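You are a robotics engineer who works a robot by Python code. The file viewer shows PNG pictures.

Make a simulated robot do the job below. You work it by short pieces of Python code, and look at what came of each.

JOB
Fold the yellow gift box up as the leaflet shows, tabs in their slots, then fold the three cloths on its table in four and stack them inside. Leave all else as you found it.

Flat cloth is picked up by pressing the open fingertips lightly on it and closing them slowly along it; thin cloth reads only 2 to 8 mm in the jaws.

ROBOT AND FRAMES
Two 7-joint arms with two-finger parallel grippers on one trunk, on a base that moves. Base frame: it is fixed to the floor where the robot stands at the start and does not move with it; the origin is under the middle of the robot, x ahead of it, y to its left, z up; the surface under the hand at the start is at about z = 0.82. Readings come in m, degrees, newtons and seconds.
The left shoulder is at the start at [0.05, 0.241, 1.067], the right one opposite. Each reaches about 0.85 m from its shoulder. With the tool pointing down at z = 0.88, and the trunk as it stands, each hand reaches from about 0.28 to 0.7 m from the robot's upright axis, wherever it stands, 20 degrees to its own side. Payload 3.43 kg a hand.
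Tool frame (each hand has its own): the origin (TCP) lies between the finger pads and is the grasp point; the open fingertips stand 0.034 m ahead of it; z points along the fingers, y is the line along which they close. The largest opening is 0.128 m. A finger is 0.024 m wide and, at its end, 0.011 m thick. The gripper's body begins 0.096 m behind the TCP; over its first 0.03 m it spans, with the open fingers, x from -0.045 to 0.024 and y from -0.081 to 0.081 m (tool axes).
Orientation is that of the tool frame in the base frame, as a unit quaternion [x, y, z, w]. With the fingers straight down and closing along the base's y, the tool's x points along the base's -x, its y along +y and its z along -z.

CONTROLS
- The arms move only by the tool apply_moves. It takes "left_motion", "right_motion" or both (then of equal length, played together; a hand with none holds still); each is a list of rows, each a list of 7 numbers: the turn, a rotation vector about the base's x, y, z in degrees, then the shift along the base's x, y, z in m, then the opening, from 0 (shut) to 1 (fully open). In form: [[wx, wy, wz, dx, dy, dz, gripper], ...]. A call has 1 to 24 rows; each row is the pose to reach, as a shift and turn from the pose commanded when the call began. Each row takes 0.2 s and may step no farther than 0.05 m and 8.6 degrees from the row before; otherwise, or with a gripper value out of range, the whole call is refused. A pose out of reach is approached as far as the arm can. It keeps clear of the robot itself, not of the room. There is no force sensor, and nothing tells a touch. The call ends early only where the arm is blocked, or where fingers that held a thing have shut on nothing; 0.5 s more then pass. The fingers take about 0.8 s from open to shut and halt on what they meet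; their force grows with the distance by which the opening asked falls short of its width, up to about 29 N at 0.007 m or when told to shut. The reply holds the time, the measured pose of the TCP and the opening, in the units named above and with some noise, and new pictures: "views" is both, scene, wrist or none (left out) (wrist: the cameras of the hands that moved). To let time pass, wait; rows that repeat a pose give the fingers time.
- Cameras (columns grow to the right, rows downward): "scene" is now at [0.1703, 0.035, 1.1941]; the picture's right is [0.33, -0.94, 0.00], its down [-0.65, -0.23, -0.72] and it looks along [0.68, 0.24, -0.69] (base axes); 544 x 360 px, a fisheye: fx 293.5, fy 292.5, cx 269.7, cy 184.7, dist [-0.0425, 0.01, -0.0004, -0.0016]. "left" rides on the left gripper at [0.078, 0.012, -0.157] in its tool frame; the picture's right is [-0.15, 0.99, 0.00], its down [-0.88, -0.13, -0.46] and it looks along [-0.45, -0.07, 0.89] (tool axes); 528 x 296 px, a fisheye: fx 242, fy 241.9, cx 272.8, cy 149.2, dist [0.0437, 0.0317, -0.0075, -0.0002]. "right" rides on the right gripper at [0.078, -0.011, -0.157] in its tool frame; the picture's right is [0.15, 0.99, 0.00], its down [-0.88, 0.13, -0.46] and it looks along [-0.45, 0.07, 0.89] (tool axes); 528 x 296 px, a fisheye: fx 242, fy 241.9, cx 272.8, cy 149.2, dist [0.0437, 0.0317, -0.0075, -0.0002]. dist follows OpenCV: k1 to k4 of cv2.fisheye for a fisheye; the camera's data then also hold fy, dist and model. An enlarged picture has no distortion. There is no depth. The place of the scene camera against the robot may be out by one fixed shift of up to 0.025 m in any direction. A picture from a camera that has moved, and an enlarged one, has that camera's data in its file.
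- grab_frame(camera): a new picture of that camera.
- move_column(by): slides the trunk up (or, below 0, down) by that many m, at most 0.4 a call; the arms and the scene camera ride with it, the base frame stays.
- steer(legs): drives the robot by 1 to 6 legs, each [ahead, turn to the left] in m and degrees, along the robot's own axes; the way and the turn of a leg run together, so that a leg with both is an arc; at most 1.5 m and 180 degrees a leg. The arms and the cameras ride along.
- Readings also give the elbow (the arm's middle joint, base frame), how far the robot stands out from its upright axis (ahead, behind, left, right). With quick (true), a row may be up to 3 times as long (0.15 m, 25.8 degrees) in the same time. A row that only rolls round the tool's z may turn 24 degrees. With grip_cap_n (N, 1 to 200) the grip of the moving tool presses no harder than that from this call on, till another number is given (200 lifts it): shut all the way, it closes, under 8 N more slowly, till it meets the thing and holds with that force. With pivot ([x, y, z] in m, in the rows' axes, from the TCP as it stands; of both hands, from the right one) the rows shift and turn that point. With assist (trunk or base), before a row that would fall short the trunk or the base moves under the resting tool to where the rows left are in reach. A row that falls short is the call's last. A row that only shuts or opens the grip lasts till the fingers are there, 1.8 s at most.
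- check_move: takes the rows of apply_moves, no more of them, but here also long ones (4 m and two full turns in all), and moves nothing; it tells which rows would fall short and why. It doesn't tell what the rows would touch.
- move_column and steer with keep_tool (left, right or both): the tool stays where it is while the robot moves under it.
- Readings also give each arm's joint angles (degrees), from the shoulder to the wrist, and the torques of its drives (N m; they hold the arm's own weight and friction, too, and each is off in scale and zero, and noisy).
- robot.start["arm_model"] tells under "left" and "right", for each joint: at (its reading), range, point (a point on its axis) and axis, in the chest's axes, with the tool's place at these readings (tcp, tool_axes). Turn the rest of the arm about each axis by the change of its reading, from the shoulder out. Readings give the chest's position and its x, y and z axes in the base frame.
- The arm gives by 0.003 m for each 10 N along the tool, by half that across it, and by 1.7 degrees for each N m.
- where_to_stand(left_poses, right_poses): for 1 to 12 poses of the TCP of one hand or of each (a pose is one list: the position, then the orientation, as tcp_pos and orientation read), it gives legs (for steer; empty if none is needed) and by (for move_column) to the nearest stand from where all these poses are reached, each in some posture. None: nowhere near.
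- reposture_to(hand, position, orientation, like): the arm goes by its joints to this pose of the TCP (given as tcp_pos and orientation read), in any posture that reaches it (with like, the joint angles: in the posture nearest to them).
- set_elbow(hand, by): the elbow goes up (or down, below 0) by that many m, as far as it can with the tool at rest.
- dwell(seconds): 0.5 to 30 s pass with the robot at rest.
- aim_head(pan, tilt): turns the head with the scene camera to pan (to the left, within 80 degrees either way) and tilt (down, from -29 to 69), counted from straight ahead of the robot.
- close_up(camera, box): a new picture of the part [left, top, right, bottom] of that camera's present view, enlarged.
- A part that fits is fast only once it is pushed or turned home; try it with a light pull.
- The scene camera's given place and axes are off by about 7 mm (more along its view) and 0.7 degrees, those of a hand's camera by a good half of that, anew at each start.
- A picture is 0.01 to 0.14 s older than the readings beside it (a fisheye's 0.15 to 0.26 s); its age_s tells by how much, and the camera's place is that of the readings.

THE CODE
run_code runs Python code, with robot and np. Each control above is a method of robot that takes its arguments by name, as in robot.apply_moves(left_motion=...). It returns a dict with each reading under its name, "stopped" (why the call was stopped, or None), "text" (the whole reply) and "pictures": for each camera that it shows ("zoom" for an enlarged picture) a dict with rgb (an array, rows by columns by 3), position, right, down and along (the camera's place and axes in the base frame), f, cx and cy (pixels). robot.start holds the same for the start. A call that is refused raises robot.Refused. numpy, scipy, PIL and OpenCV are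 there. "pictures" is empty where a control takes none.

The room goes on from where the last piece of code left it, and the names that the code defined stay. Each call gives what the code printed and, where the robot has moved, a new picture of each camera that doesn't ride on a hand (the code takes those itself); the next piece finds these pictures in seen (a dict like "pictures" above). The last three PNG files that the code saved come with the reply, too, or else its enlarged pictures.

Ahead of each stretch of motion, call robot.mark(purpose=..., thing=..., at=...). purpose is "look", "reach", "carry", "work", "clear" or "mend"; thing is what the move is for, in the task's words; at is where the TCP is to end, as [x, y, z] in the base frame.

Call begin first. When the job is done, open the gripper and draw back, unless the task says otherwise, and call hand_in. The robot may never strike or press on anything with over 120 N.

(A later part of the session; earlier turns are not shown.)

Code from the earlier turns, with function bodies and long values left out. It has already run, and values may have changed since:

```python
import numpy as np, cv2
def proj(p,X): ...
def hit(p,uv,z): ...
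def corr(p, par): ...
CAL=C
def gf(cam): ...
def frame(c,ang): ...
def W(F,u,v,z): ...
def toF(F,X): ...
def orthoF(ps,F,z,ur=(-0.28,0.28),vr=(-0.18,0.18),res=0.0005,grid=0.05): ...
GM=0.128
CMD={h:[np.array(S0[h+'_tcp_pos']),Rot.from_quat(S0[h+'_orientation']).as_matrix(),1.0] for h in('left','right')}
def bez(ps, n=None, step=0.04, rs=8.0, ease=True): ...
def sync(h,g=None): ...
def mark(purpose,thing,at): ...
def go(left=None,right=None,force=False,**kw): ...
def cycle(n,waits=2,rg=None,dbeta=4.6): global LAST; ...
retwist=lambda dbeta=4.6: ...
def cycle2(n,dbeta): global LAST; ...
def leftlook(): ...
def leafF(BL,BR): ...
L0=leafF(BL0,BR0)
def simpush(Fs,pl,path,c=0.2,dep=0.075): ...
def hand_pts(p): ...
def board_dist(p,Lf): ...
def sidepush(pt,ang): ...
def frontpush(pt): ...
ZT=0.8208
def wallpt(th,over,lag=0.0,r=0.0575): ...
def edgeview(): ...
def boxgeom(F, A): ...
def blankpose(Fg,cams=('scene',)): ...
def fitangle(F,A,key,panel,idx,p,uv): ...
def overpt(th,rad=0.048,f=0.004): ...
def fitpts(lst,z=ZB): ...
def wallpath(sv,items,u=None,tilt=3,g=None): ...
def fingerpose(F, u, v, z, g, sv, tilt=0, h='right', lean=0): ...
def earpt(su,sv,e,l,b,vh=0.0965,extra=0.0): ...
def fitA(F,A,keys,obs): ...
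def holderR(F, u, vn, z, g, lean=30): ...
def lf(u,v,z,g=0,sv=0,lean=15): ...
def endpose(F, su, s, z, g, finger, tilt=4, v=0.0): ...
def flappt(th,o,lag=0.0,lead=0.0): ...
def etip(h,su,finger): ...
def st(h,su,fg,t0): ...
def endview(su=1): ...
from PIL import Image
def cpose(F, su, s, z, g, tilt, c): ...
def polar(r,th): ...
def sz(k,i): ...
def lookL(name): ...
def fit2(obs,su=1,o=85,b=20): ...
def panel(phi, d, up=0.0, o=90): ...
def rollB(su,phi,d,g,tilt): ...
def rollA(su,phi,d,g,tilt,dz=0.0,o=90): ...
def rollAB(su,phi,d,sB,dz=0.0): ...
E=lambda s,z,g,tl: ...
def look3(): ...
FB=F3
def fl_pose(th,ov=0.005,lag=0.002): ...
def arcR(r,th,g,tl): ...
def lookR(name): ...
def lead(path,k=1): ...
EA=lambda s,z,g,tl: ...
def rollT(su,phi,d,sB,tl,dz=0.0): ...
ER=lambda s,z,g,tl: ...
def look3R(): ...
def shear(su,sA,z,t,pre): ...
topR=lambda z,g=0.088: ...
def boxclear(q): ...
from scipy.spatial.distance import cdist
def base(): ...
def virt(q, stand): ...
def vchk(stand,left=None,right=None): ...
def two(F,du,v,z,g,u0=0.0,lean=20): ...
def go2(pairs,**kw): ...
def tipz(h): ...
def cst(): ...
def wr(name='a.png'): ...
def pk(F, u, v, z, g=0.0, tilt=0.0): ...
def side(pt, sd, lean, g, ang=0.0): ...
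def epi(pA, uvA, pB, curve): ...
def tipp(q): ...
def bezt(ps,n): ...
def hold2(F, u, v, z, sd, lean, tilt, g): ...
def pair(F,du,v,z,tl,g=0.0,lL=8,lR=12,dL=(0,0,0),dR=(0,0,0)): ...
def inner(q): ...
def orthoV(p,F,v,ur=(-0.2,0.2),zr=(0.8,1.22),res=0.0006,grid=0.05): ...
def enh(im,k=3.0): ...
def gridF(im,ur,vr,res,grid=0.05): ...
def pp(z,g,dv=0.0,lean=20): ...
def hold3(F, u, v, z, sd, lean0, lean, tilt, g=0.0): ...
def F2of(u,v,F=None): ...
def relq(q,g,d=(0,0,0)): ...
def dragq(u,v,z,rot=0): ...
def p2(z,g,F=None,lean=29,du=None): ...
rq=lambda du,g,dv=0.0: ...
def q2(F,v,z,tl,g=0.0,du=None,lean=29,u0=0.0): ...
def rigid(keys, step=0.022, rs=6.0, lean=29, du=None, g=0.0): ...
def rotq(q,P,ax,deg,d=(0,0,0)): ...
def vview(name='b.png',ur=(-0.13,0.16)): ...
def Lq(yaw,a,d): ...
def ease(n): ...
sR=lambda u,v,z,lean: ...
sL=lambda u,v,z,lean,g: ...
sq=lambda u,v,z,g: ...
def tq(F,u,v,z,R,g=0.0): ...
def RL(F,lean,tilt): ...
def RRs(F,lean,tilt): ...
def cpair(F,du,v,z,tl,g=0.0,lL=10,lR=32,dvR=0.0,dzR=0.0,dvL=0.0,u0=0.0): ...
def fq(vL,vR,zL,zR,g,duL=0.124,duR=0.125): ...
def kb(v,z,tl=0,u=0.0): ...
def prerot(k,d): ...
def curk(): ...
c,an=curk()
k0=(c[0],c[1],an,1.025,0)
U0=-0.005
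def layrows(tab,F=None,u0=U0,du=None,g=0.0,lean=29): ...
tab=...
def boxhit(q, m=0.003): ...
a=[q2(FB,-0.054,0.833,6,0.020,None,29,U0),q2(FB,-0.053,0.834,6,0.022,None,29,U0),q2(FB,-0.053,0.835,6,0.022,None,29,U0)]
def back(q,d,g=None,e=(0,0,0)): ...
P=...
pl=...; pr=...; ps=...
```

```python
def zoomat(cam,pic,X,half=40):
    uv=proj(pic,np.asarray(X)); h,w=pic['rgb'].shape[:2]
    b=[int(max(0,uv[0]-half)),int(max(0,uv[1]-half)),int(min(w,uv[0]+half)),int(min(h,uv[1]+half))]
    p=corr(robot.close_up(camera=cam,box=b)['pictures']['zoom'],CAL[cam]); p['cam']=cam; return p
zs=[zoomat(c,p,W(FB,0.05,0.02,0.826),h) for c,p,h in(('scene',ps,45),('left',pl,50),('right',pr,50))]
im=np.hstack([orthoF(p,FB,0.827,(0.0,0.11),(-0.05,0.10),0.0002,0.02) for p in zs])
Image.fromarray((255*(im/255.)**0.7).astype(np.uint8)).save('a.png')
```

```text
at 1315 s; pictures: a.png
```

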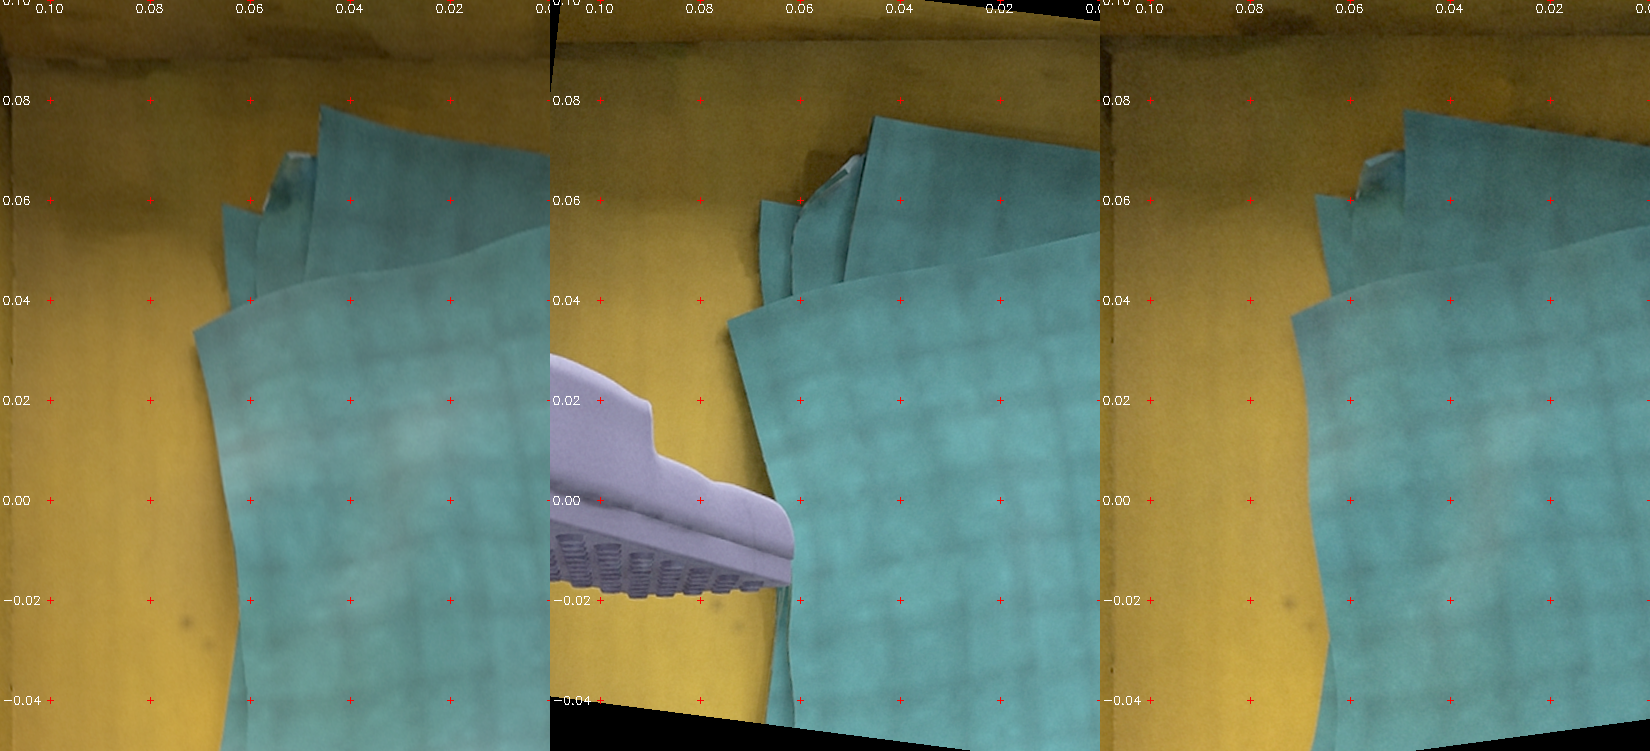

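```python
FW=frame((0.3375,0.595),7.5); FS=frame((0.335,0.58),-23)
def keyposes(FW,FS):
    f1=[two(FW,0.118,0,0.89,0.055),two(FW,0.118,0,ZT,0.055),two(FW,0.118,0,0.99,0.0),two(FS,0.118,0.12,0.97,0.0),two(FS,0.118,0.04,0.89,0.0),two(FS,0.118,-0.045,0.83,0.0)]
    F2_=F2of(0,0,FS); f2=[p2(0.89,0.068,F2_,du=0.057),p2(ZT,0.068,F2_,du=0.057),p2(1.02,0,F2_,du=0.057)]
    return f1,f2
f1,f2=keyposes(FW,FS)
lay=[q2(FB,v,z,tl) for v,z,tl in((0.03,1.04,0),(0.10,0.97,18),(0.02,0.92,14),(-0.056,0.845,6))]
def vc(st,P): 
    t=vchk(st,[p[0] for p in P],[p[1] for p in P]); return 'ok' if 'every row' in t else t[:150]
for st in [(-0.065,0.45),(-0.10,0.45),(-0.09,0.50),(-0.07,0.40)]:
    for hd in (15,25,35):
        print(st,hd,vc(st+(hd,),f1+f2))
    for hd in (-20,-10,0):
        print('   box',hd,vc(st+(hd,),lay))
```

```text
(-0.065, 0.45) 15 left hand would fall short: row 4 (row 4: the arm is stretched; short by 0.012 m and 2.0 degrees; another posture of the arm reaches the last pose; wi
(-0.065, 0.45) 25 left hand would fall short: row 4, 5 (row 4: the arm is stretched; short by 0.051 m and 9.0 degrees; another posture of the arm reaches the last pose;
(-0.065, 0.45) 35 left hand would fall short: row 4, 5 (row 4: the arm is stretched; short by 0.094 m and 16.0 degrees; another posture of the arm reaches the last pose
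   box -20 right hand would fall short: row 1, 2 (row 1: joint 6 at its end (1 is at the shoulder); short by 0.031 m and 6.0 degrees; another posture of the arm 
   box -10 right hand would fall short: row 1 (row 1: joint 6 at its end (1 is at the shoulder); short by 0.006 m and 1.0 degrees; another posture of the arm rea
   box 0 ok
(-0.1, 0.45) 15 left hand would fall short: row 4, 5 (row 4: the arm is stretched; short by 0.044 m and 7.0 degrees; another posture of the arm reaches the last pose;
(-0.1, 0.45) 25 left hand would fall short: row 4, 5 (row 4: the arm is stretched; short by 0.084 m and 14.0 degrees; another posture of the arm reaches the last pose
(-0.1, 0.45) 35 left hand would fall short: row 4, 5, 6 (row 4: the arm is stretched; short by 0.126 m and 20.0 degrees; another posture of the arm reaches the last p
   box -20 right hand would fall short: row 1, 2, 3 (row 1: the arm is stretched; short by 0.056 m and 9.0 degrees; another posture of the arm reaches the last p
   box -10 right hand would fall short: row 1, 2 (row 1: joint 6 at its end (1 is at the shoulder); short by 0.03 m and 4.0 degrees; another posture of the arm r
   box 0 ok
(-0.09, 0.5) 15 left hand would fall short: row 4, 5 (row 4: the arm is stretched; short by 0.034 m and 5.0 degrees; another posture of the arm reaches the last pose;
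(-0.09, 0.5) 25 left hand would fall short: row 4, 5 (row 4: the arm is stretched; short by 0.072 m and 12.0 degrees; another posture of the arm reaches the last pose
(-0.09, 0.5) 35 left hand would fall short: row 4, 5, 6 (row 4: the arm would meet the robot's body; short by 0.117 m and 19.0 degrees; another posture of the arm rea
   box -20 right hand would fall short: row 1, 2, 3 (row 1: joint 6 at its end (1 is at the shoulder); short by 0.061 m and 10.0 degrees; another posture of the 
   box -10 right hand would fall short: row 1, 2 (row 1: joint 6 at its end (1 is at the shoulder); short by 0.037 m and 4.0 degrees; another posture of the arm 
   box 0 right hand would fall short: row 1 (row 1: joint 6 at its end (1 is at the shoulder); short by 0.008 m and 1.0 degrees; another posture of the arm rea
(-0.07, 0.4) 15 left hand would fall short: row 4 (row 4: the arm is stretched; short by 0.021 m and 3.0 degrees; another posture of the arm reaches the last pose; wi
(-0.07, 0.4) 25 left hand would fall short: row 4, 5 (row 4: the arm is stretched; short by 0.062 m and 11.0 degrees; another posture of the arm reaches the last pose
(-0.07, 0.4) 35 left hand would fall short: row 4, 5 (row 4: the arm is stretched; short by 0.104 m and 17.0 degrees; another posture of the arm reaches the last pose
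   box -20 right hand would fall short: row 1, 2 (row 1: joint 6 at its end (1 is at the shoulder); short by 0.027 m and 5.0 degrees; another posture of the arm 
   box -10 ok
   box 0 ok
at 1315 s; pictures: scene
```

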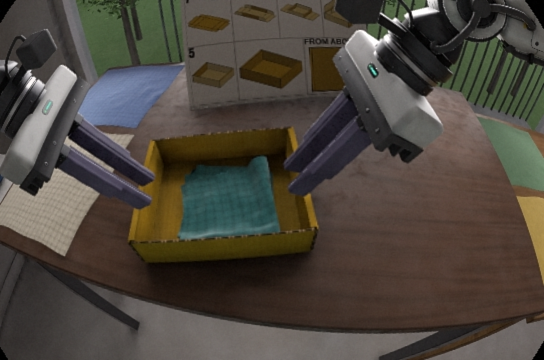

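```python
def t2(F,v,z,tl,g=0.0,du=0.118,lean=20,u0=0.0): return q2(F,v,z,tl,g,du,lean,u0)
def keyposes(FW,FS):
    f1=[t2(FW,0,0.89,0,0.055),t2(FW,0,ZT,0,0.055),t2(FW,0,0.99,5),t2(FS,0.12,0.97,20),t2(FS,0.04,0.89,15),t2(FS,-0.045,0.83,10)]
    F2_=F2of(0,0,FS); f2=[p2(0.89,0.068,F2_,du=0.057),p2(ZT,0.068,F2_,du=0.057),p2(1.02,0,F2_,du=0.057)]
    return f1,f2
f1,f2=keyposes(FW,FS)
lay=[q2(FB,v,z,tl) for v,z,tl in((0.03,1.04,10),(0.10,0.97,18),(0.02,0.92,14),(-0.056,0.845,6))]
for st in [(-0.06,0.45),(-0.065,0.50),(-0.05,0.40)]:
    for hd in (0,8,15,22):
        print(st,hd,vc(st+(hd,),f1+f2))
    for hd in (-10,0,8,15):
        print('   box',hd,vc(st+(hd,),lay))
```

```text
(-0.06, 0.45) 0 left hand would fall short: row 7, 8, 9 (row 7: joint 4 at its end (1 is at the shoulder); short by 0.04 m and 27.0 degrees; another posture of the ar
(-0.06, 0.45) 8 left hand would fall short: row 8 (row 8: joint 4 at its end (1 is at the shoulder); short by 0.055 m and 0.0 degrees; another posture of the arm reac
(-0.06, 0.45) 15 ok
(-0.06, 0.45) 22 right hand would fall short: row 6, 7 (row 6: joint 4 at its end (1 is at the shoulder); short by 0.068 m and 4.0 degrees; another posture of the arm 
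   box -10 ok
   box 0 ok
   box 8 ok
   box 15 left hand would fall short: row 1, 2, 3, 4 (row 1: the arm would meet the robot's body; short by 0.023 m and 0.0 degrees; no clear posture reaches the
(-0.065, 0.5) 0 left hand would fall short: row 7, 8, 9 (row 7: joint 4 at its end (1 is at the shoulder); short by 0.033 m and 21.0 degrees; another posture of the a
(-0.065, 0.5) 8 ok
(-0.065, 0.5) 15 right hand would fall short: row 6, 7 (row 6: joint 4 at its end (1 is at the shoulder); short by 0.075 m and 3.0 degrees; another posture of the arm 
(-0.065, 0.5) 22 right hand would fall short: row 5, 6, 7 (row 5: joint 4 at its end (1 is at the shoulder); short by 0.032 m and 1.0 degrees; another posture of the a
   box -10 ok
   box 0 ok
   box 8 left hand would fall short: row 1, 2, 3, 4 (row 1: the arm would meet the robot's body; short by 0.033 m and 1.0 degrees; no clear posture reaches the
   box 15 left hand would fall short: row 1, 2, 3, 4 (row 1: the arm would meet the robot's body; short by 0.071 m and 1.0 degrees; no clear posture reaches the
(-0.05, 0.4) 0 left hand would fall short: row 7, 8, 9 (row 7: joint 4 at its end (1 is at the shoulder); short by 0.04 m and 27.0 degrees; another posture of the ar
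(-0.05, 0.4) 8 left hand would fall short: row 7, 8, 9 (row 7: joint 4 at its end (1 is at the shoulder); short by 0.013 m and 8.0 degrees; another posture of the ar
(-0.05, 0.4) 15 ok
(-0.05, 0.4) 22 ok
   box -10 ok
   box 0 ok
   box 8 ok
   box 15 ok
at 1315 s; pictures: scene
```

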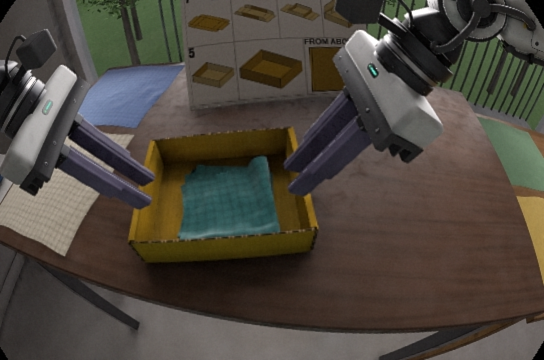

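```python
STAND=(-0.055,0.395,15.0)
TL,TR=[virt(q,STAND) for q in t2(FW,0,0.98,0,0.055)]
print(toF(FB,tipp(TL)).round(3),toF(FB,tipp(TR)).round(3))
def ft(u,v,z): return hold2(FB,u,v,z,1,24,0,0.0)
a=ft(0.065,0.022,0.845); b=ft(0.065,0.022,0.8232)
Lp=bez([CMD['left'],ft(0.075,0.02,0.90),a],step=0.025)
Lp=[[q[0],q[1],0.0] for q in Lp]+[ft(0.065,0.022,0.831),ft(0.065,0.022,0.825),b,b]
print([boxhit(q) for q in Lp], len(Lp))
Rr=[CMD['right'][0]+np.array([0,0,0.06]),CMD['right'][1],CMD['right'][2]]
Rp=bez([CMD['right'],Rr],len(Lp))
print(min(cdist(hand_pts(a_),hand_pts(b_)).min() for a_,b_ in zip(Lp,Rp)))
mark('reach','teal cloth',b[0])
r=go(left=Lp,quiet=True); cst()
Lp=[ft(0.065-0.003*s,0.022+0.023*s,0.8232) for s in (0.12,0.35,0.6,0.85,1,1)]
mark('work','teal cloth',Lp[-1][0])
r=go(left=Lp,quiet=True); cst()
ps=gf('scene'); pl,pr=wr('a.png')
Image.fromarray(np.hstack([orthoF(p,FB,0.827,(-0.14,0.14),(-0.12,0.14),0.0005) for p in (ps,pl,pr)])).save('c.png')
```

```text
[0.15  0.    0.984] [-0.061 -0.034  0.984]
[0.0314, 0.0299, 0.0296, 0.0288, 0.0256, 0.0233, 0.0177, 0.0152, 0.0145, 0.0145] 10
0.12259177351515203
{'left': (np.float64(0.0042), 0.0), 'right': (np.float64(0.0928), 0.0221)}
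{'left': (np.float64(0.0042), 0.0), 'right': (np.float64(0.0928), 0.0221)}
at 1318 s; pictures: scene, a.png, c.png
```

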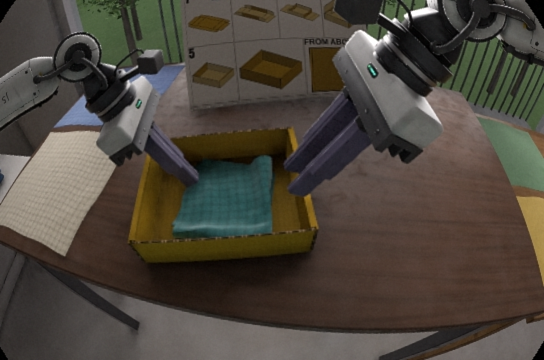

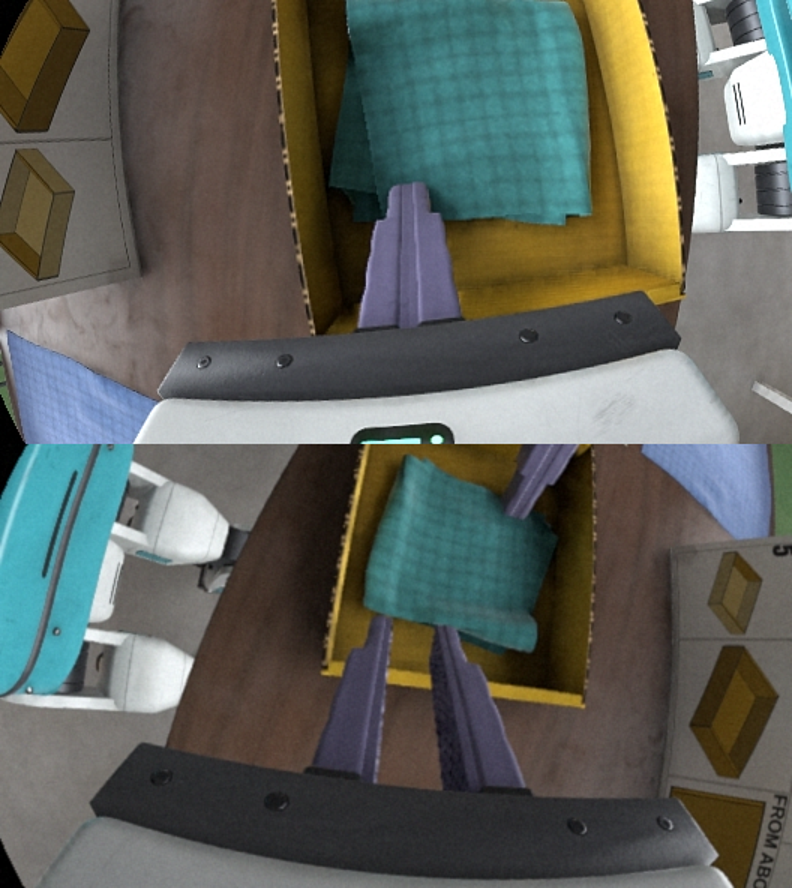

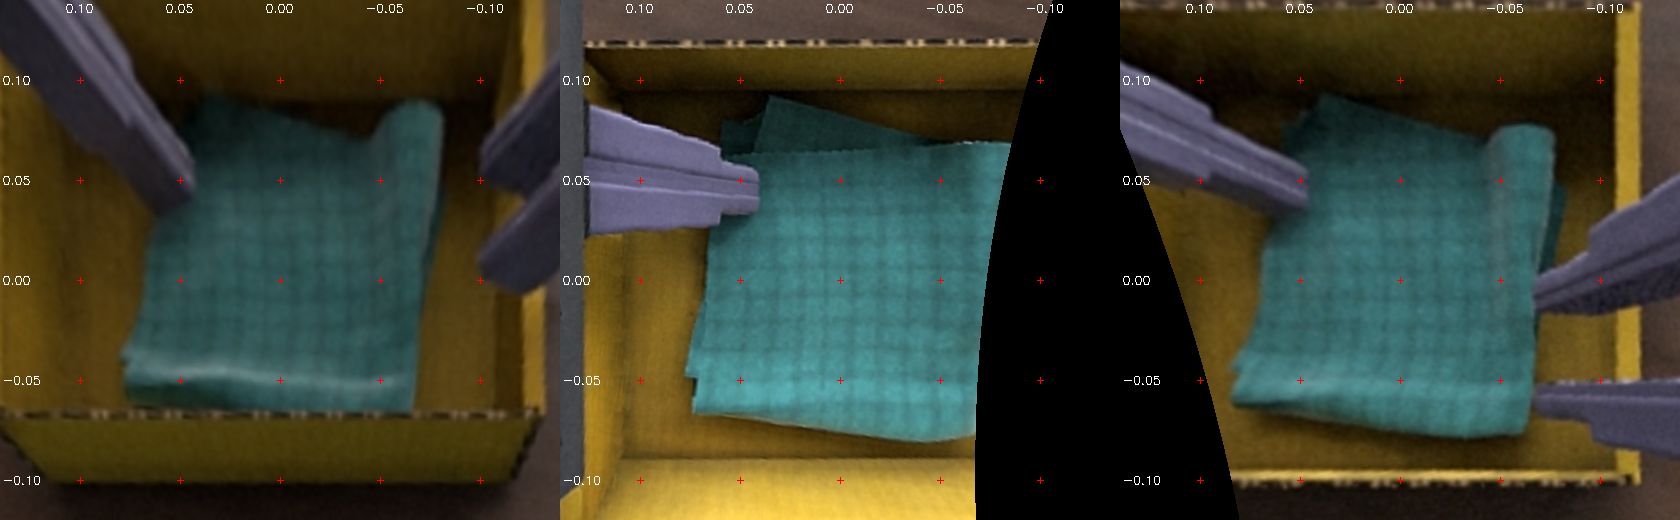

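```python
up=ft(0.062,0.045,0.90)
Lp=[ft(0.062,0.045,0.829)]+bez([ft(0.062,0.045,0.829),ft(0.062,0.045,0.93),ft(0.09,0.03,0.98),TL],step=0.035)
Rp=bez([CMD['right'],relq(CMD['right'],0.03,(0,0,0.05)),TR],len(Lp))
print([boxhit(q) for q in Lp],min(cdist(hand_pts(a_),hand_pts(b_)).min() for a_,b_ in zip(Lp,Rp)))
Lp=[[q[0],q[1],0.0 if i<3 else q[2]] for i,q in enumerate(Lp)]
mark('clear','teal cloth',TL[0])
r=go(left=Lp,right=Rp); 
pl,pr=wr('a.png')
mark('look','white cloth',TL[0])
r=robot.aim_head(pan=65,tilt=40); LAST=r
ps=gf('scene'); Image.fromarray(ps['rgb']).resize((1088,720)).save('b.png'); print(r['text'])
```

```text
[0.0196, 0.0261, 0.0363, 0.0438, 0.0578, 0.0756, 0.0908, 0.1008, 0.1048] 0.11136749476613084
t 1320.8
left tcp [0.3355 0.3618 1.016 ] err mm [-0.3  0.5 -0.1] deg 0.28 gap 0.0547 q [109.8, 52.7, -85.8, 94.4, -59.8, 96.0, -49.5]
right tcp [0.3941 0.1322 1.0161] err mm [-0.6  0.1  0. ] deg 0.29 gap 0.0559 q [129.3, 28.8, -106.8, 101.5, -50.2, 68.3, -17.3]
t: 1322.6
left_tcp_pos: [0.3356, 0.3617, 1.016]
left_orientation: [0.778, -0.603, 0.139, 0.107]
left_finger_gap: 0.0547
left_joint angles: [109.8, 52.7, -85.8, 94.4, -59.8, 96.0, -49.5]
left_joint torques: [11.87, -1.85, 5.78, -1.08, 0.28, -0.23, -0.02]
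left_elbow: [0.047, 0.531, 1.137]
right_tcp_pos: [0.3943, 0.1322, 1.016]
right_orientation: [0.602, 0.779, 0.106, -0.137]
right_finger_gap: 0.0559
right_joint angles: [129.3, 28.8, -106.8, 101.4, -50.2, 68.3, -17.3]
right_joint torques: [11.04, 0.19, 5.36, -3.7, 0.21, -0.35, 0.0]
right_elbow: [0.391, -0.246, 1.24]
trunk travel left (down, up): [-0.238, 0.163]
robot x, y, heading: [-0.0004, 0.001, 21.9]
stands out: [0.52, 0.28, 0.54, 0.44]
chest position: [0.0001, 0.0001, 1.0661]
chest axes: [[0.928, 0.3727, 0.0], [-0.3727, 0.928, 0.0], [0.0, 0.0, 1.0]]
head pan, tilt: [65.0, 40.0]
at 1323 s; pictures: scene, a.png, b.png
```

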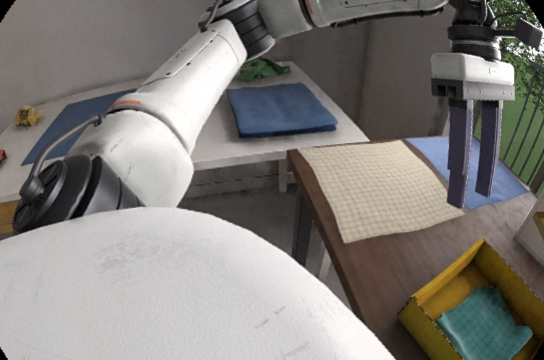

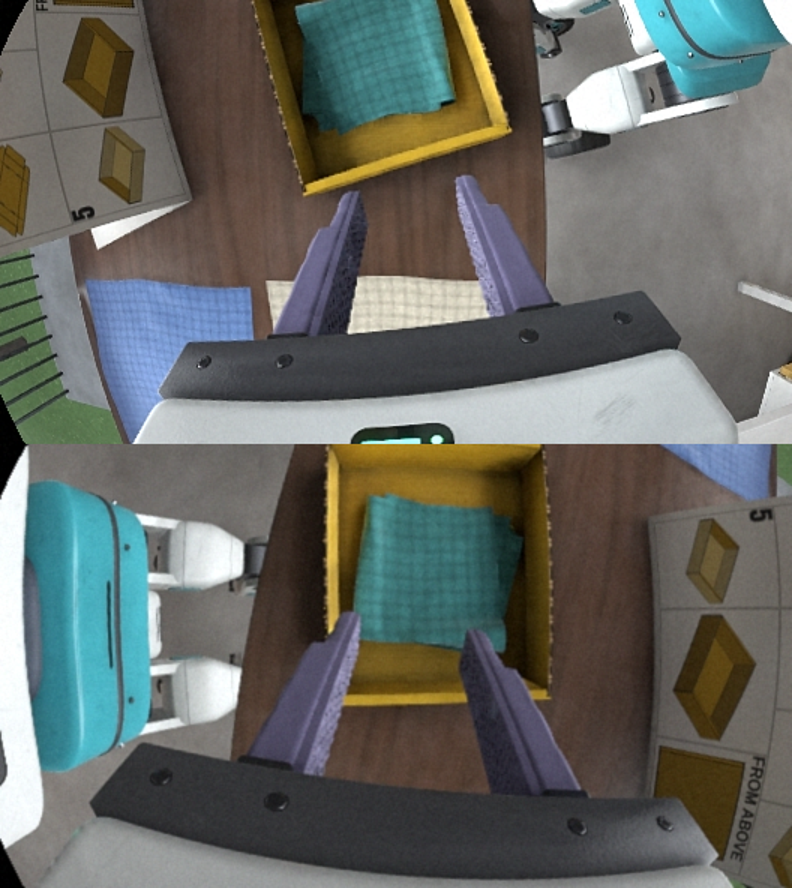

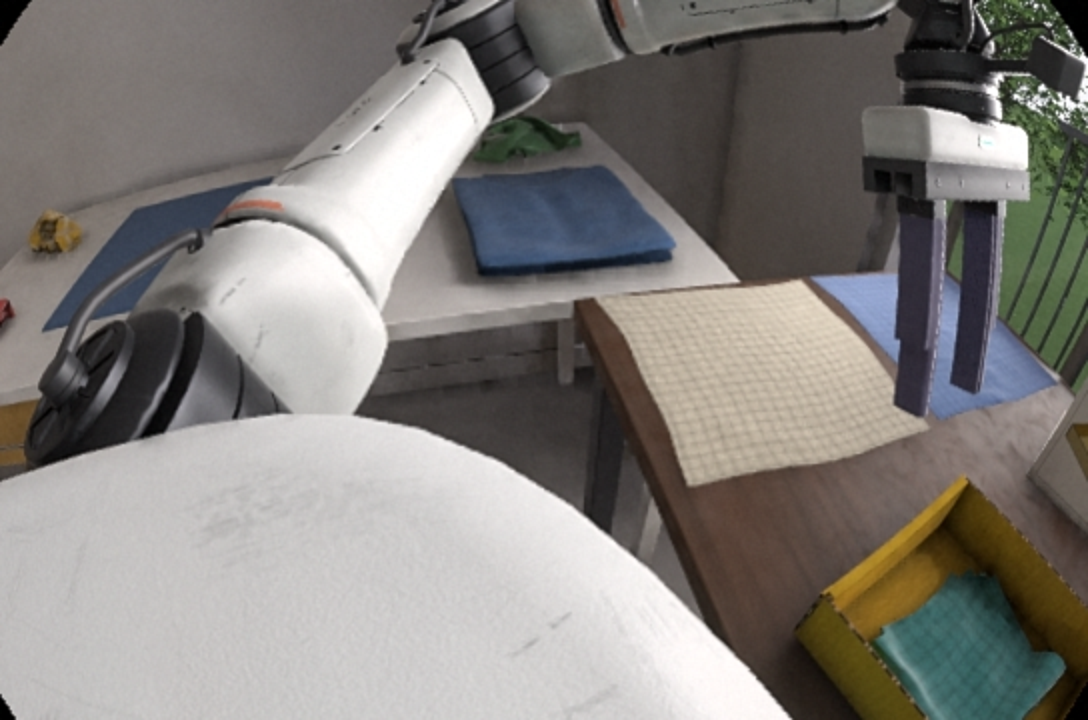

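```python
for z in(0.72,0.78,0.82):
    print(z,[hit(ps,np.array(uv)/2,z).round(3)[:2] for uv in((5,392),(390,322),(738,283),(585,124))])
print([hit(ps,np.array(uv)/2,ZT).round(3)[:2] for uv in((575,300),(597,298),(805,281),(928,428),(688,486),(808,277),(940,420),(1060,382))])
print('legs',[hit(ps,np.array(uv)/2,0).round(3)[:2] for uv in((565,385),)],[hit(pl,np.array(uv)/1.5,0).round(3)[:2] for uv in((740,288),)])
for z in(0.3,0.5,0.7): print(hit(ps,np.array((600,520))/2,z).round(3),hit(ps,np.array((598,380))/2,z).round(3))
Image.fromarray(orthoF(ps,frame((0.4,0.6),0),ZT,(-0.25,0.25),(-0.28,0.45),0.001)).save('a.png')
```

```text
0.72 [array([-0.874,  0.696]), array([-0.125,  0.832]), array([0.422, 0.921]), array([0.269, 1.836])]
0.78 [array([-0.756,  0.627]), array([-0.101,  0.746]), array([0.377, 0.824]), array([0.244, 1.624])]
0.82 [array([-0.678,  0.581]), array([-0.085,  0.689]), array([0.347, 0.759]), array([0.226, 1.483])]
[array([0.13, 0.72]), array([0.156, 0.724]), array([0.452, 0.766]), array([0.489, 0.48 ]), array([0.2  , 0.437]), array([0.462, 0.777]), array([0.514, 0.489]), array([0.812, 0.534])]
legs [array([0.197, 1.494])] [array([-1.047,  0.59 ])]
[0.202 0.772 0.3  ] [0.243 1.17  0.3  ]
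[0.171 0.633 0.5  ] [0.203 0.942 0.5  ]
[0.14  0.493 0.7  ] [0.163 0.714 0.7  ]
at 1323 s; pictures: a.png
```

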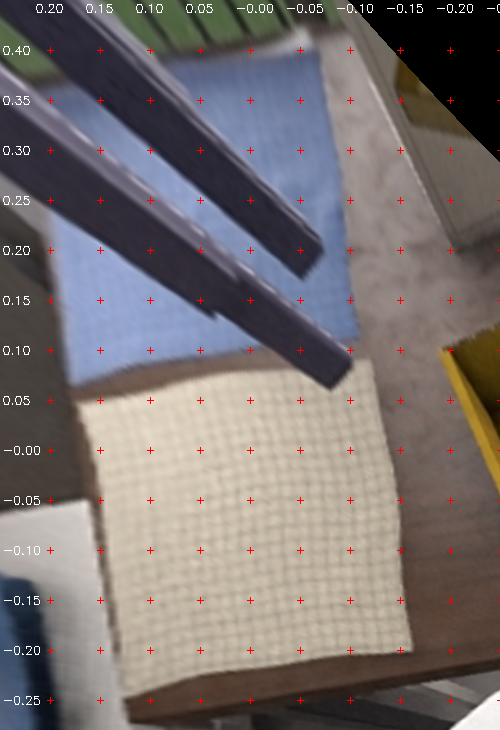

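```python
for z in(0.05,0.15):
    for uv in((545,155),(543,100),(605,150),(735,100)):
        X=hit(pl,np.array(uv)/1.5,z); print(z,uv,X.round(3),round(np.hypot(*X[:2]),3),round(np.degrees(np.arctan2(X[1],X[0]))-21.9))
FW=frame((0.328,0.60),8); FS=frame((0.34,0.555),-23)
f1,f2=keyposes(FW,FS)
for st in [(-0.05,0.36),(-0.055,0.38),(-0.045,0.33)]:
    for hd in (12,17,22):
        print(st,hd,vc(st+(hd,),f1+f2),'| box',vc(st+(hd,),lay))
```

```text
0.05 (545, 155) [-0.036  0.207  0.05 ] 0.21 78
0.05 (543, 100) [-0.011  0.029  0.05 ] 0.031 88
0.05 (605, 150) [-0.247  0.157  0.05 ] 0.292 126
0.05 (735, 100) [-0.814 -0.145  0.05 ] 0.826 -192
0.15 (545, 155) [-0.004  0.219  0.15 ] 0.219 69
0.15 (543, 100) [0.019 0.056 0.15 ] 0.059 49
0.15 (605, 150) [-0.197  0.172  0.15 ] 0.262 117
0.15 (735, 100) [-0.714 -0.103  0.15 ] 0.721 -194
(-0.05, 0.36) 12 ok | box ok
(-0.05, 0.36) 17 ok | box ok
(-0.05, 0.36) 22 ok | box ok
(-0.055, 0.38) 12 ok | box ok
(-0.055, 0.38) 17 ok | box ok
(-0.055, 0.38) 22 ok | box ok
(-0.045, 0.33) 12 right hand would fall short: row 9 (row 9: the arm would meet the robot's body; short by 0.051 m and 0.0 degrees; the last pose is in reach with the t | box ok
(-0.045, 0.33) 17 ok | box ok
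(-0.045, 0.33) 22 ok | box ok
at 1323 s; pictures: scene
```

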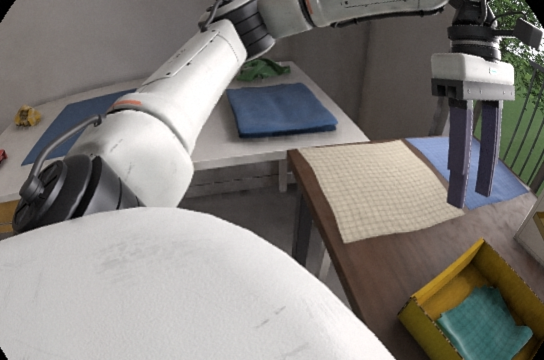

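```python
STAND=(-0.05,0.36,17.0); b=base()
d=np.array(STAND[:2])-np.array(b[:2]); h1=np.degrees(np.arctan2(d[1],d[0]))
mark('reach','white cloth',t2(FW,0,0.98,0,0.055)[0][0])
r=robot.steer(legs=[[0,float(h1-b[2])],[float(np.linalg.norm(d)),0],[0,float(STAND[2]-h1)]]); LAST=r; print(r['stopped'],base())
r=robot.aim_head(pan=0,tilt=52); LAST=r
for h in('left','right'): sync(h); print(h,toF(FW,tipp(CMD[h])).round(4))
ps=gf('scene'); pl,pr=wr('a.png'); Image.fromarray(ps['rgb']).resize((1088,720)).save('b.png')
Image.fromarray(np.hstack([orthoF(p,FW,ZT+0.001,(-0.2,0.2),(-0.2,0.5),0.0007) for p in (ps,pl,pr)])).save('c.png')
```

```text
None [-0.0389, 0.3634, 13.6]
left [0.0584 0.0303 0.9837]
right [-0.1552  0.023   0.9839]
at 1334 s; pictures: scene, a.png, b.png, c.png
```

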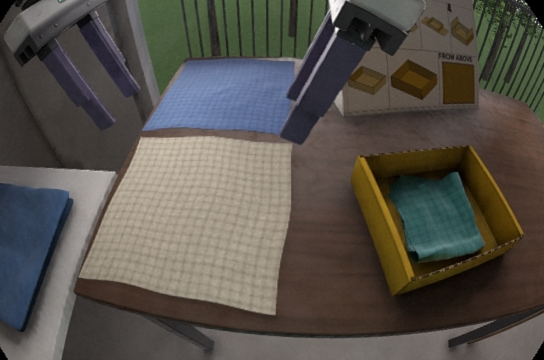

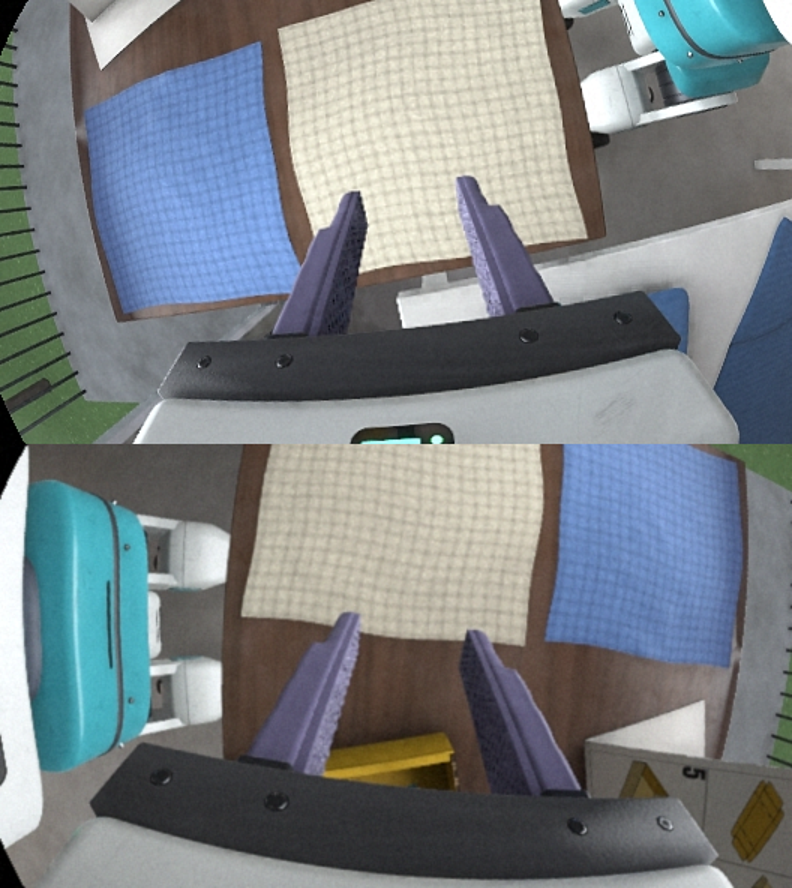

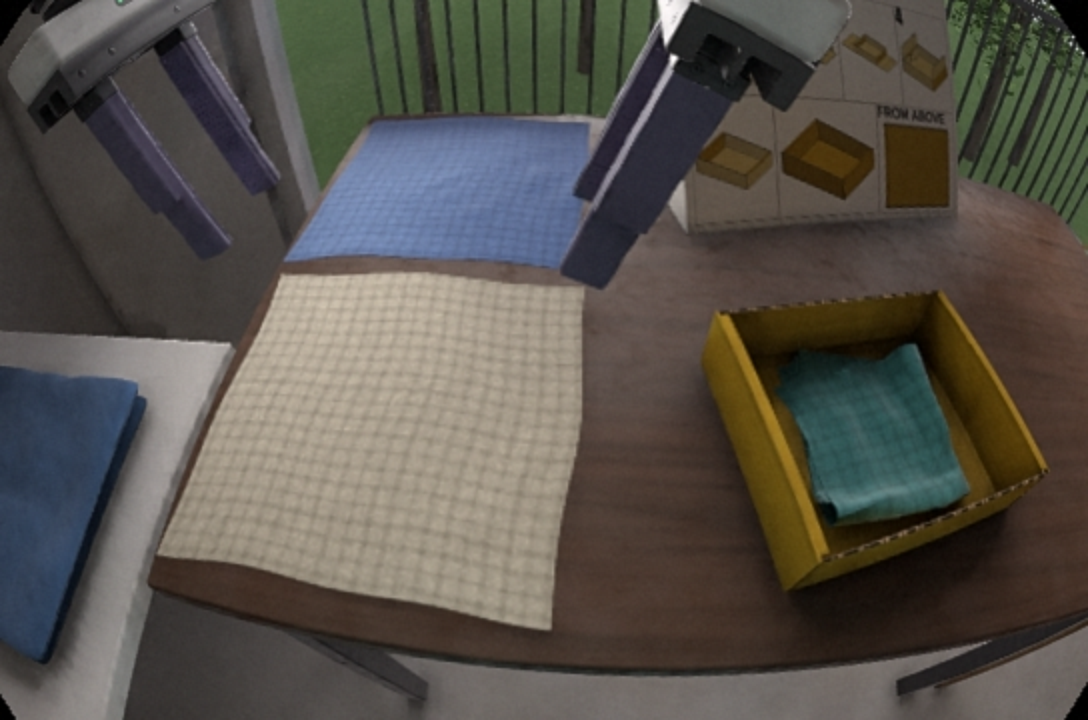

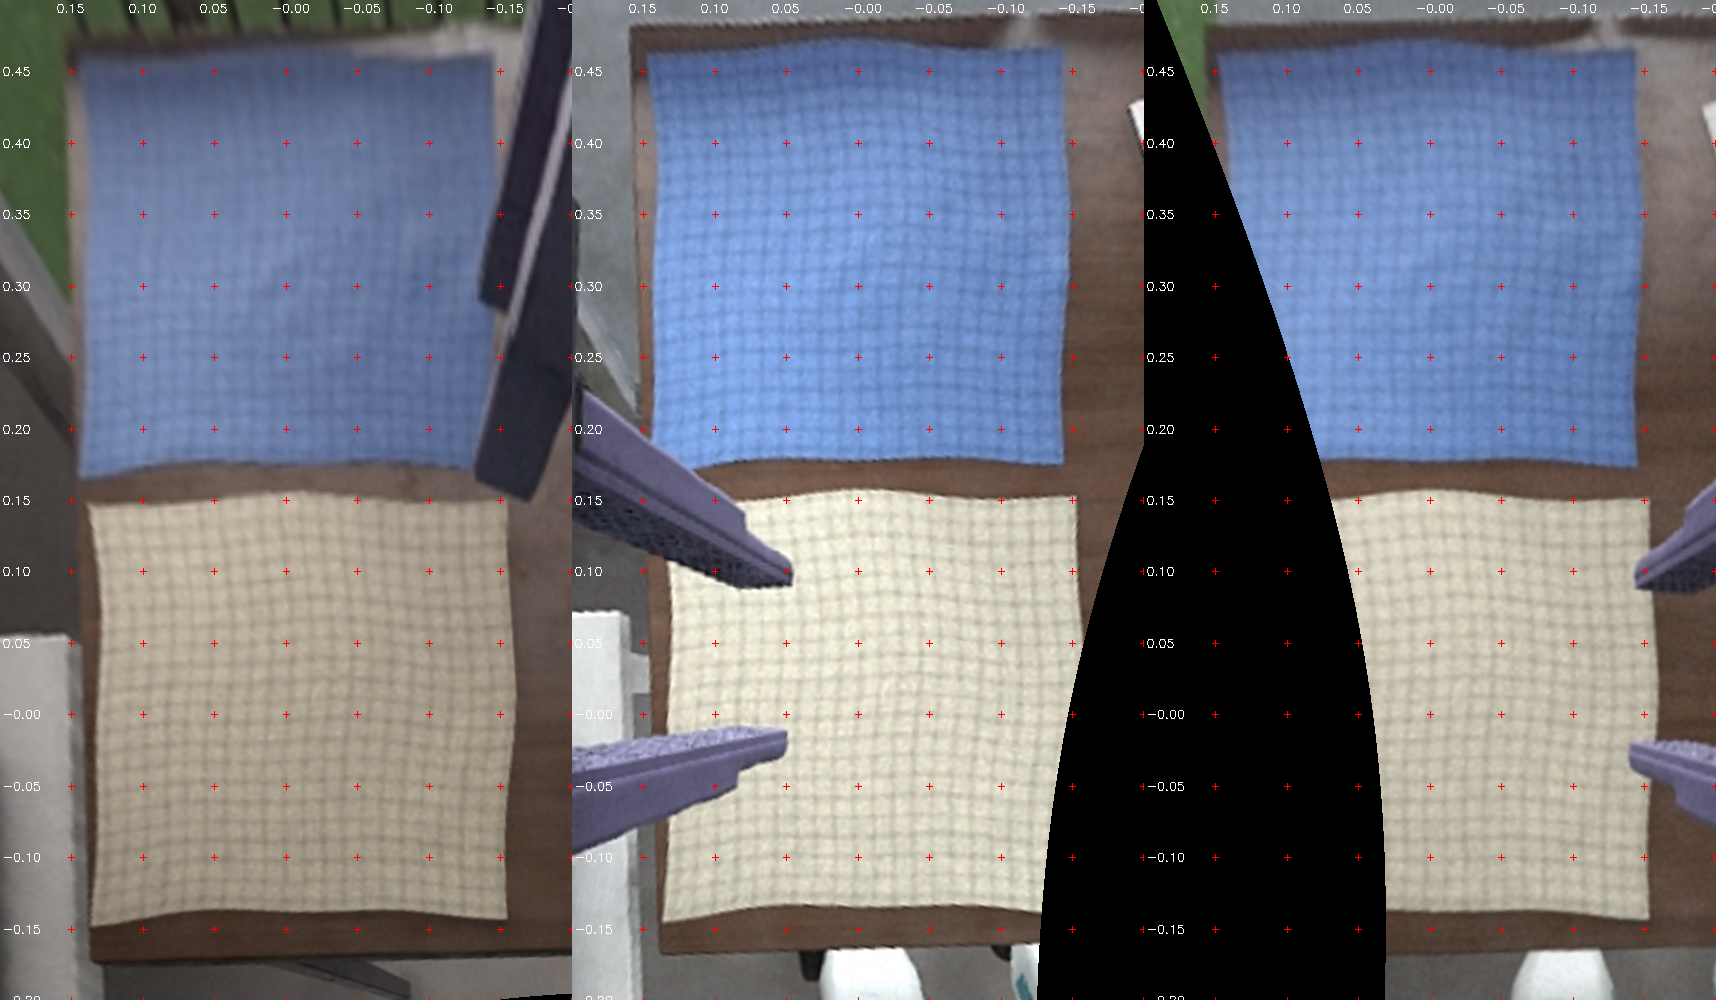

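```python
FP=frame(W(FW,-0.011,0.004,0)[:2],7.8); FS=frame((0.333,0.555),-23); D1=0.12
def ks(v,z,tl,F=None): F=F or FS; c=W(F,0,v,0); return (c[0],c[1],F['ang'],z,tl)
def fold1_paths(FP,FS):
    k0=ks(0,ZT,0,FP)
    lift=rigid([k0,ks(0,0.99,0,FP),ks(0,1.0,0,FP),ks(0,1.0,4,FP),ks(0.10,0.995,16,FS),ks(0.117,0.962,20,FS)],step=0.024,lean=20,du=D1)
    tab=[(0.116,0.951,20),(0.108,0.943,20),(0.095,0.936,19),(0.079,0.926,18),(0.06,0.912,17),(0.04,0.896,16),(0.02,0.88,15),(0.0,0.864,14),(-0.02,0.848,13),(-0.037,0.836,12),(-0.047,0.830,12),(-0.05,0.829,12)]
    return lift,[t2(FS,v,z,tl,du=D1) for v,z,tl in tab]
lift,lay1=fold1_paths(FP,FS)
g1=t2(FP,0,ZT-0.001,0,0.05,D1)
F2_=F2of(0,0,FS); f2=[p2(0.89,0.068,F2_,du=0.057),p2(ZT,0.068,F2_,du=0.057),p2(1.02,0,F2_,du=0.057)]
seq=[g1]+lift[::3]+lay1[::3]+[lay1[-1]]+f2
print(len(lift),len(seq),vc(tuple(base()),seq)); print(vc(tuple(base()),lay))
print([toF(FP,(tipp(a)+tipp(b))/2).round(3).tolist() for a,b in lift])
print(min(boxhit(b) for a,b in lift+lay1),min(board_dist(b,L0) for a,b in lift+lay1))
```

```text
16 15 left hand would fall short: row 13, 14, 15 (row 13: joint 4 at its end (1 is at the shoulder); short by 0.004 m and 2.0 degrees; another posture of th
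ok
[[-0.0, 0.0, 0.836], [-0.0, 0.0, 0.859], [-0.0, 0.0, 0.882], [-0.0, 0.0, 0.904], [-0.0, 0.0, 0.927], [-0.001, 0.001, 0.95], [-0.003, 0.003, 0.972], [-0.01, 0.009, 0.99], [-0.021, 0.02, 0.997], [-0.033, 0.032, 0.997], [-0.045, 0.043, 0.995], [-0.056, 0.054, 0.993], [-0.068, 0.066, 0.988], [-0.079, 0.077, 0.983], [-0.089, 0.089, 0.974], [-0.093, 0.094, 0.966]]
0.0773 0.20929432548830496
at 1334 s; pictures: scene
```

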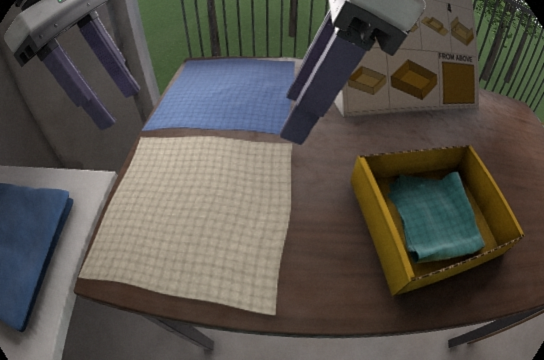

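```python
for c_,an in(((0.338,0.55),-23),((0.335,0.55),-28),((0.335,0.54),-25),((0.342,0.548),-27),((0.33,0.545),-32)):
    FS=frame(c_,an); lift,lay1=fold1_paths(FP,FS)
    F2_=F2of(0,-0.004,FS); f2=[p2(0.89,0.068,F2_,du=0.06),p2(ZT,0.068,F2_,du=0.06),p2(1.02,0,F2_,du=0.06)]
    print(c_,an,vc(tuple(base()),[g1]+lift[::3]+lay1[::3]+[lay1[-1]]+f2))
    print('   far ends',toF(FW,W(FS,0.145,0.115,0)).round(3),toF(FB,W(FS,-0.145,0.115,0)).round(3),'near',toF(FW,W(FS,0.145,-0.072,0)).round(3),toF(FW,W(FS,-0.145,-0.072,0)).round(3))
```

```text
(0.338, 0.55) -23 left hand would fall short: row 13, 14, 15 (row 13: joint 4 at its end (1 is at the shoulder); short by 0.005 m and 3.0 degrees; another posture of th
   far ends [0.014 0.176 0.   ] [0.151 0.054 0.   ] near [0.11  0.016 0.   ] [-0.138 -0.133  0.   ]
(0.335, 0.55) -28 left hand would fall short: row 14, 15 (row 14: joint 4 at its end (1 is at the shoulder); short by 0.058 m and 0.0 degrees; another posture of the ar
   far ends [-0.001  0.178  0.   ] [0.155 0.035 0.   ] near [0.109 0.027 0.   ] [-0.125 -0.144  0.   ]
(0.335, 0.54) -25 left hand would fall short: row 13, 14, 15 (row 13: joint 4 at its end (1 is at the shoulder); short by 0.005 m and 3.0 degrees; another posture of th
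   far ends [-0.001  0.174  0.   ] [0.144 0.04  0.   ] near [0.1   0.017 0.   ] [-0.143 -0.141  0.   ]
(0.342, 0.548) -27 left hand would fall short: row 14 (row 14: joint 4 at its end (1 is at the shoulder); short by 0.035 m and 0.0 degrees; another posture of the arm re
   far ends [-0.001  0.184  0.   ] [0.149 0.044 0.   ] near [0.107 0.031 0.   ] [-0.131 -0.136  0.   ]
(0.33, 0.545) -32 left hand would fall short: row 14 (row 14: joint 4 at its end (1 is at the shoulder); short by 0.055 m and 0.0 degrees; another posture of the arm re
   far ends [-0.018  0.176  0.   ] [0.155 0.016 0.   ] near [0.103 0.032 0.   ] [-0.12  -0.154  0.   ]
at 1334 s; pictures: scene
```

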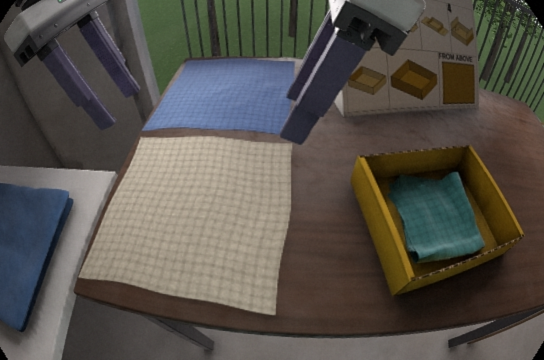

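```python
FS=frame((0.333,0.555),-23); lift,lay1=fold1_paths(FP,FS)
F2_=F2of(0,-0.004,FS); f2=[p2(0.89,0.068,F2_,du=0.06),p2(ZT,0.068,F2_,du=0.06),p2(1.02,0,F2_,du=0.06)]
b=base()
for dx,hd in((0,16),(0,18),(0,21),(0,24),(-0.02,13.6),(-0.035,13.6),(-0.02,18)):
    st=(b[0]+dx*0.97,b[1]+dx*0.23,hd)
    print(dx,hd,vc(st,[g1]+lift[::3]+lay1[::3]+[lay1[-1]]+f2),'|',vc(st,lay))
```

```text
0 16 left hand would fall short: row 14, 15 (row 14: joint 4 at its end (1 is at the shoulder); short by 0.058 m and 0.0 degrees; another posture of the ar | ok
0 18 ok | ok
0 21 ok | ok
0 24 ok | ok
-0.02 13.6 ok | ok
-0.035 13.6 ok | ok
-0.02 18 ok | ok
at 1334 s; pictures: scene
```

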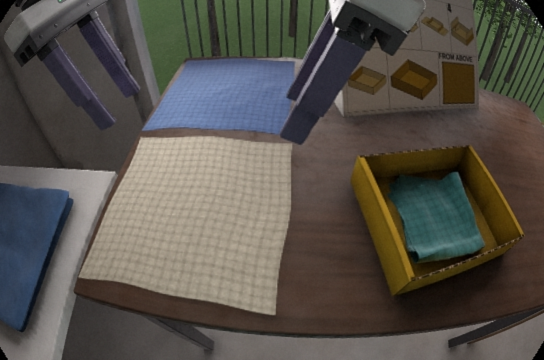

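```python
mark('reach','white cloth',g1[0][0])
r=robot.steer(legs=[[0,6.5]]); LAST=r; print(r['stopped'],base())
for h in('left','right'): sync(h)
print(vc(tuple(base()),[g1]+lift[::3]+lay1[::3]+[lay1[-1]]+f2))
hv=t2(FP,0,0.84,0,0.05,D1); up=t2(FP,0,0.90,0,0.05,D1)
Lp=bez([CMD['left'],up[0],hv[0]],7); Rp=bez([CMD['right'],up[1],hv[1]],7)
P=list(zip(Lp,Rp))+[t2(FP,0,0.828,0,0.05,D1),t2(FP,0,0.822,0,0.05,D1),g1,g1]
r=go2(P,quiet=True); cst()
pl,pr=wr('b.png')
mark('work','white cloth',g1[0][0])
r=go2([t2(FP,0,ZT-0.001,0,0.0,D1)],grip_cap_n=6,quiet=True); cst()
r=go2([t2(FP,0,ZT-0.0005,0,0.0,D1)]*2,grip_cap_n=200,quiet=True); cst()
ps=gf('scene'); pl,pr=wr('a.png')
Image.fromarray(np.hstack([orthoF(p,FP,ZT+0.001,(-0.18,0.18),(-0.18,0.18),0.0007) for p in (ps,pl,pr)])).save('c.png')
```

```text
None [-0.0319, 0.3601, 19.9]
ok
{'left': (np.float64(0.0004), 0.0495), 'right': (np.float64(0.0008), 0.0499)}
{'left': (np.float64(0.0004), 0.0025), 'right': (np.float64(0.0007), 0.0025)}
{'left': (np.float64(0.0004), 0.0021), 'right': (np.float64(0.0008), 0.0025)}
at 1343 s; pictures: scene, b.png, a.png, c.png
```

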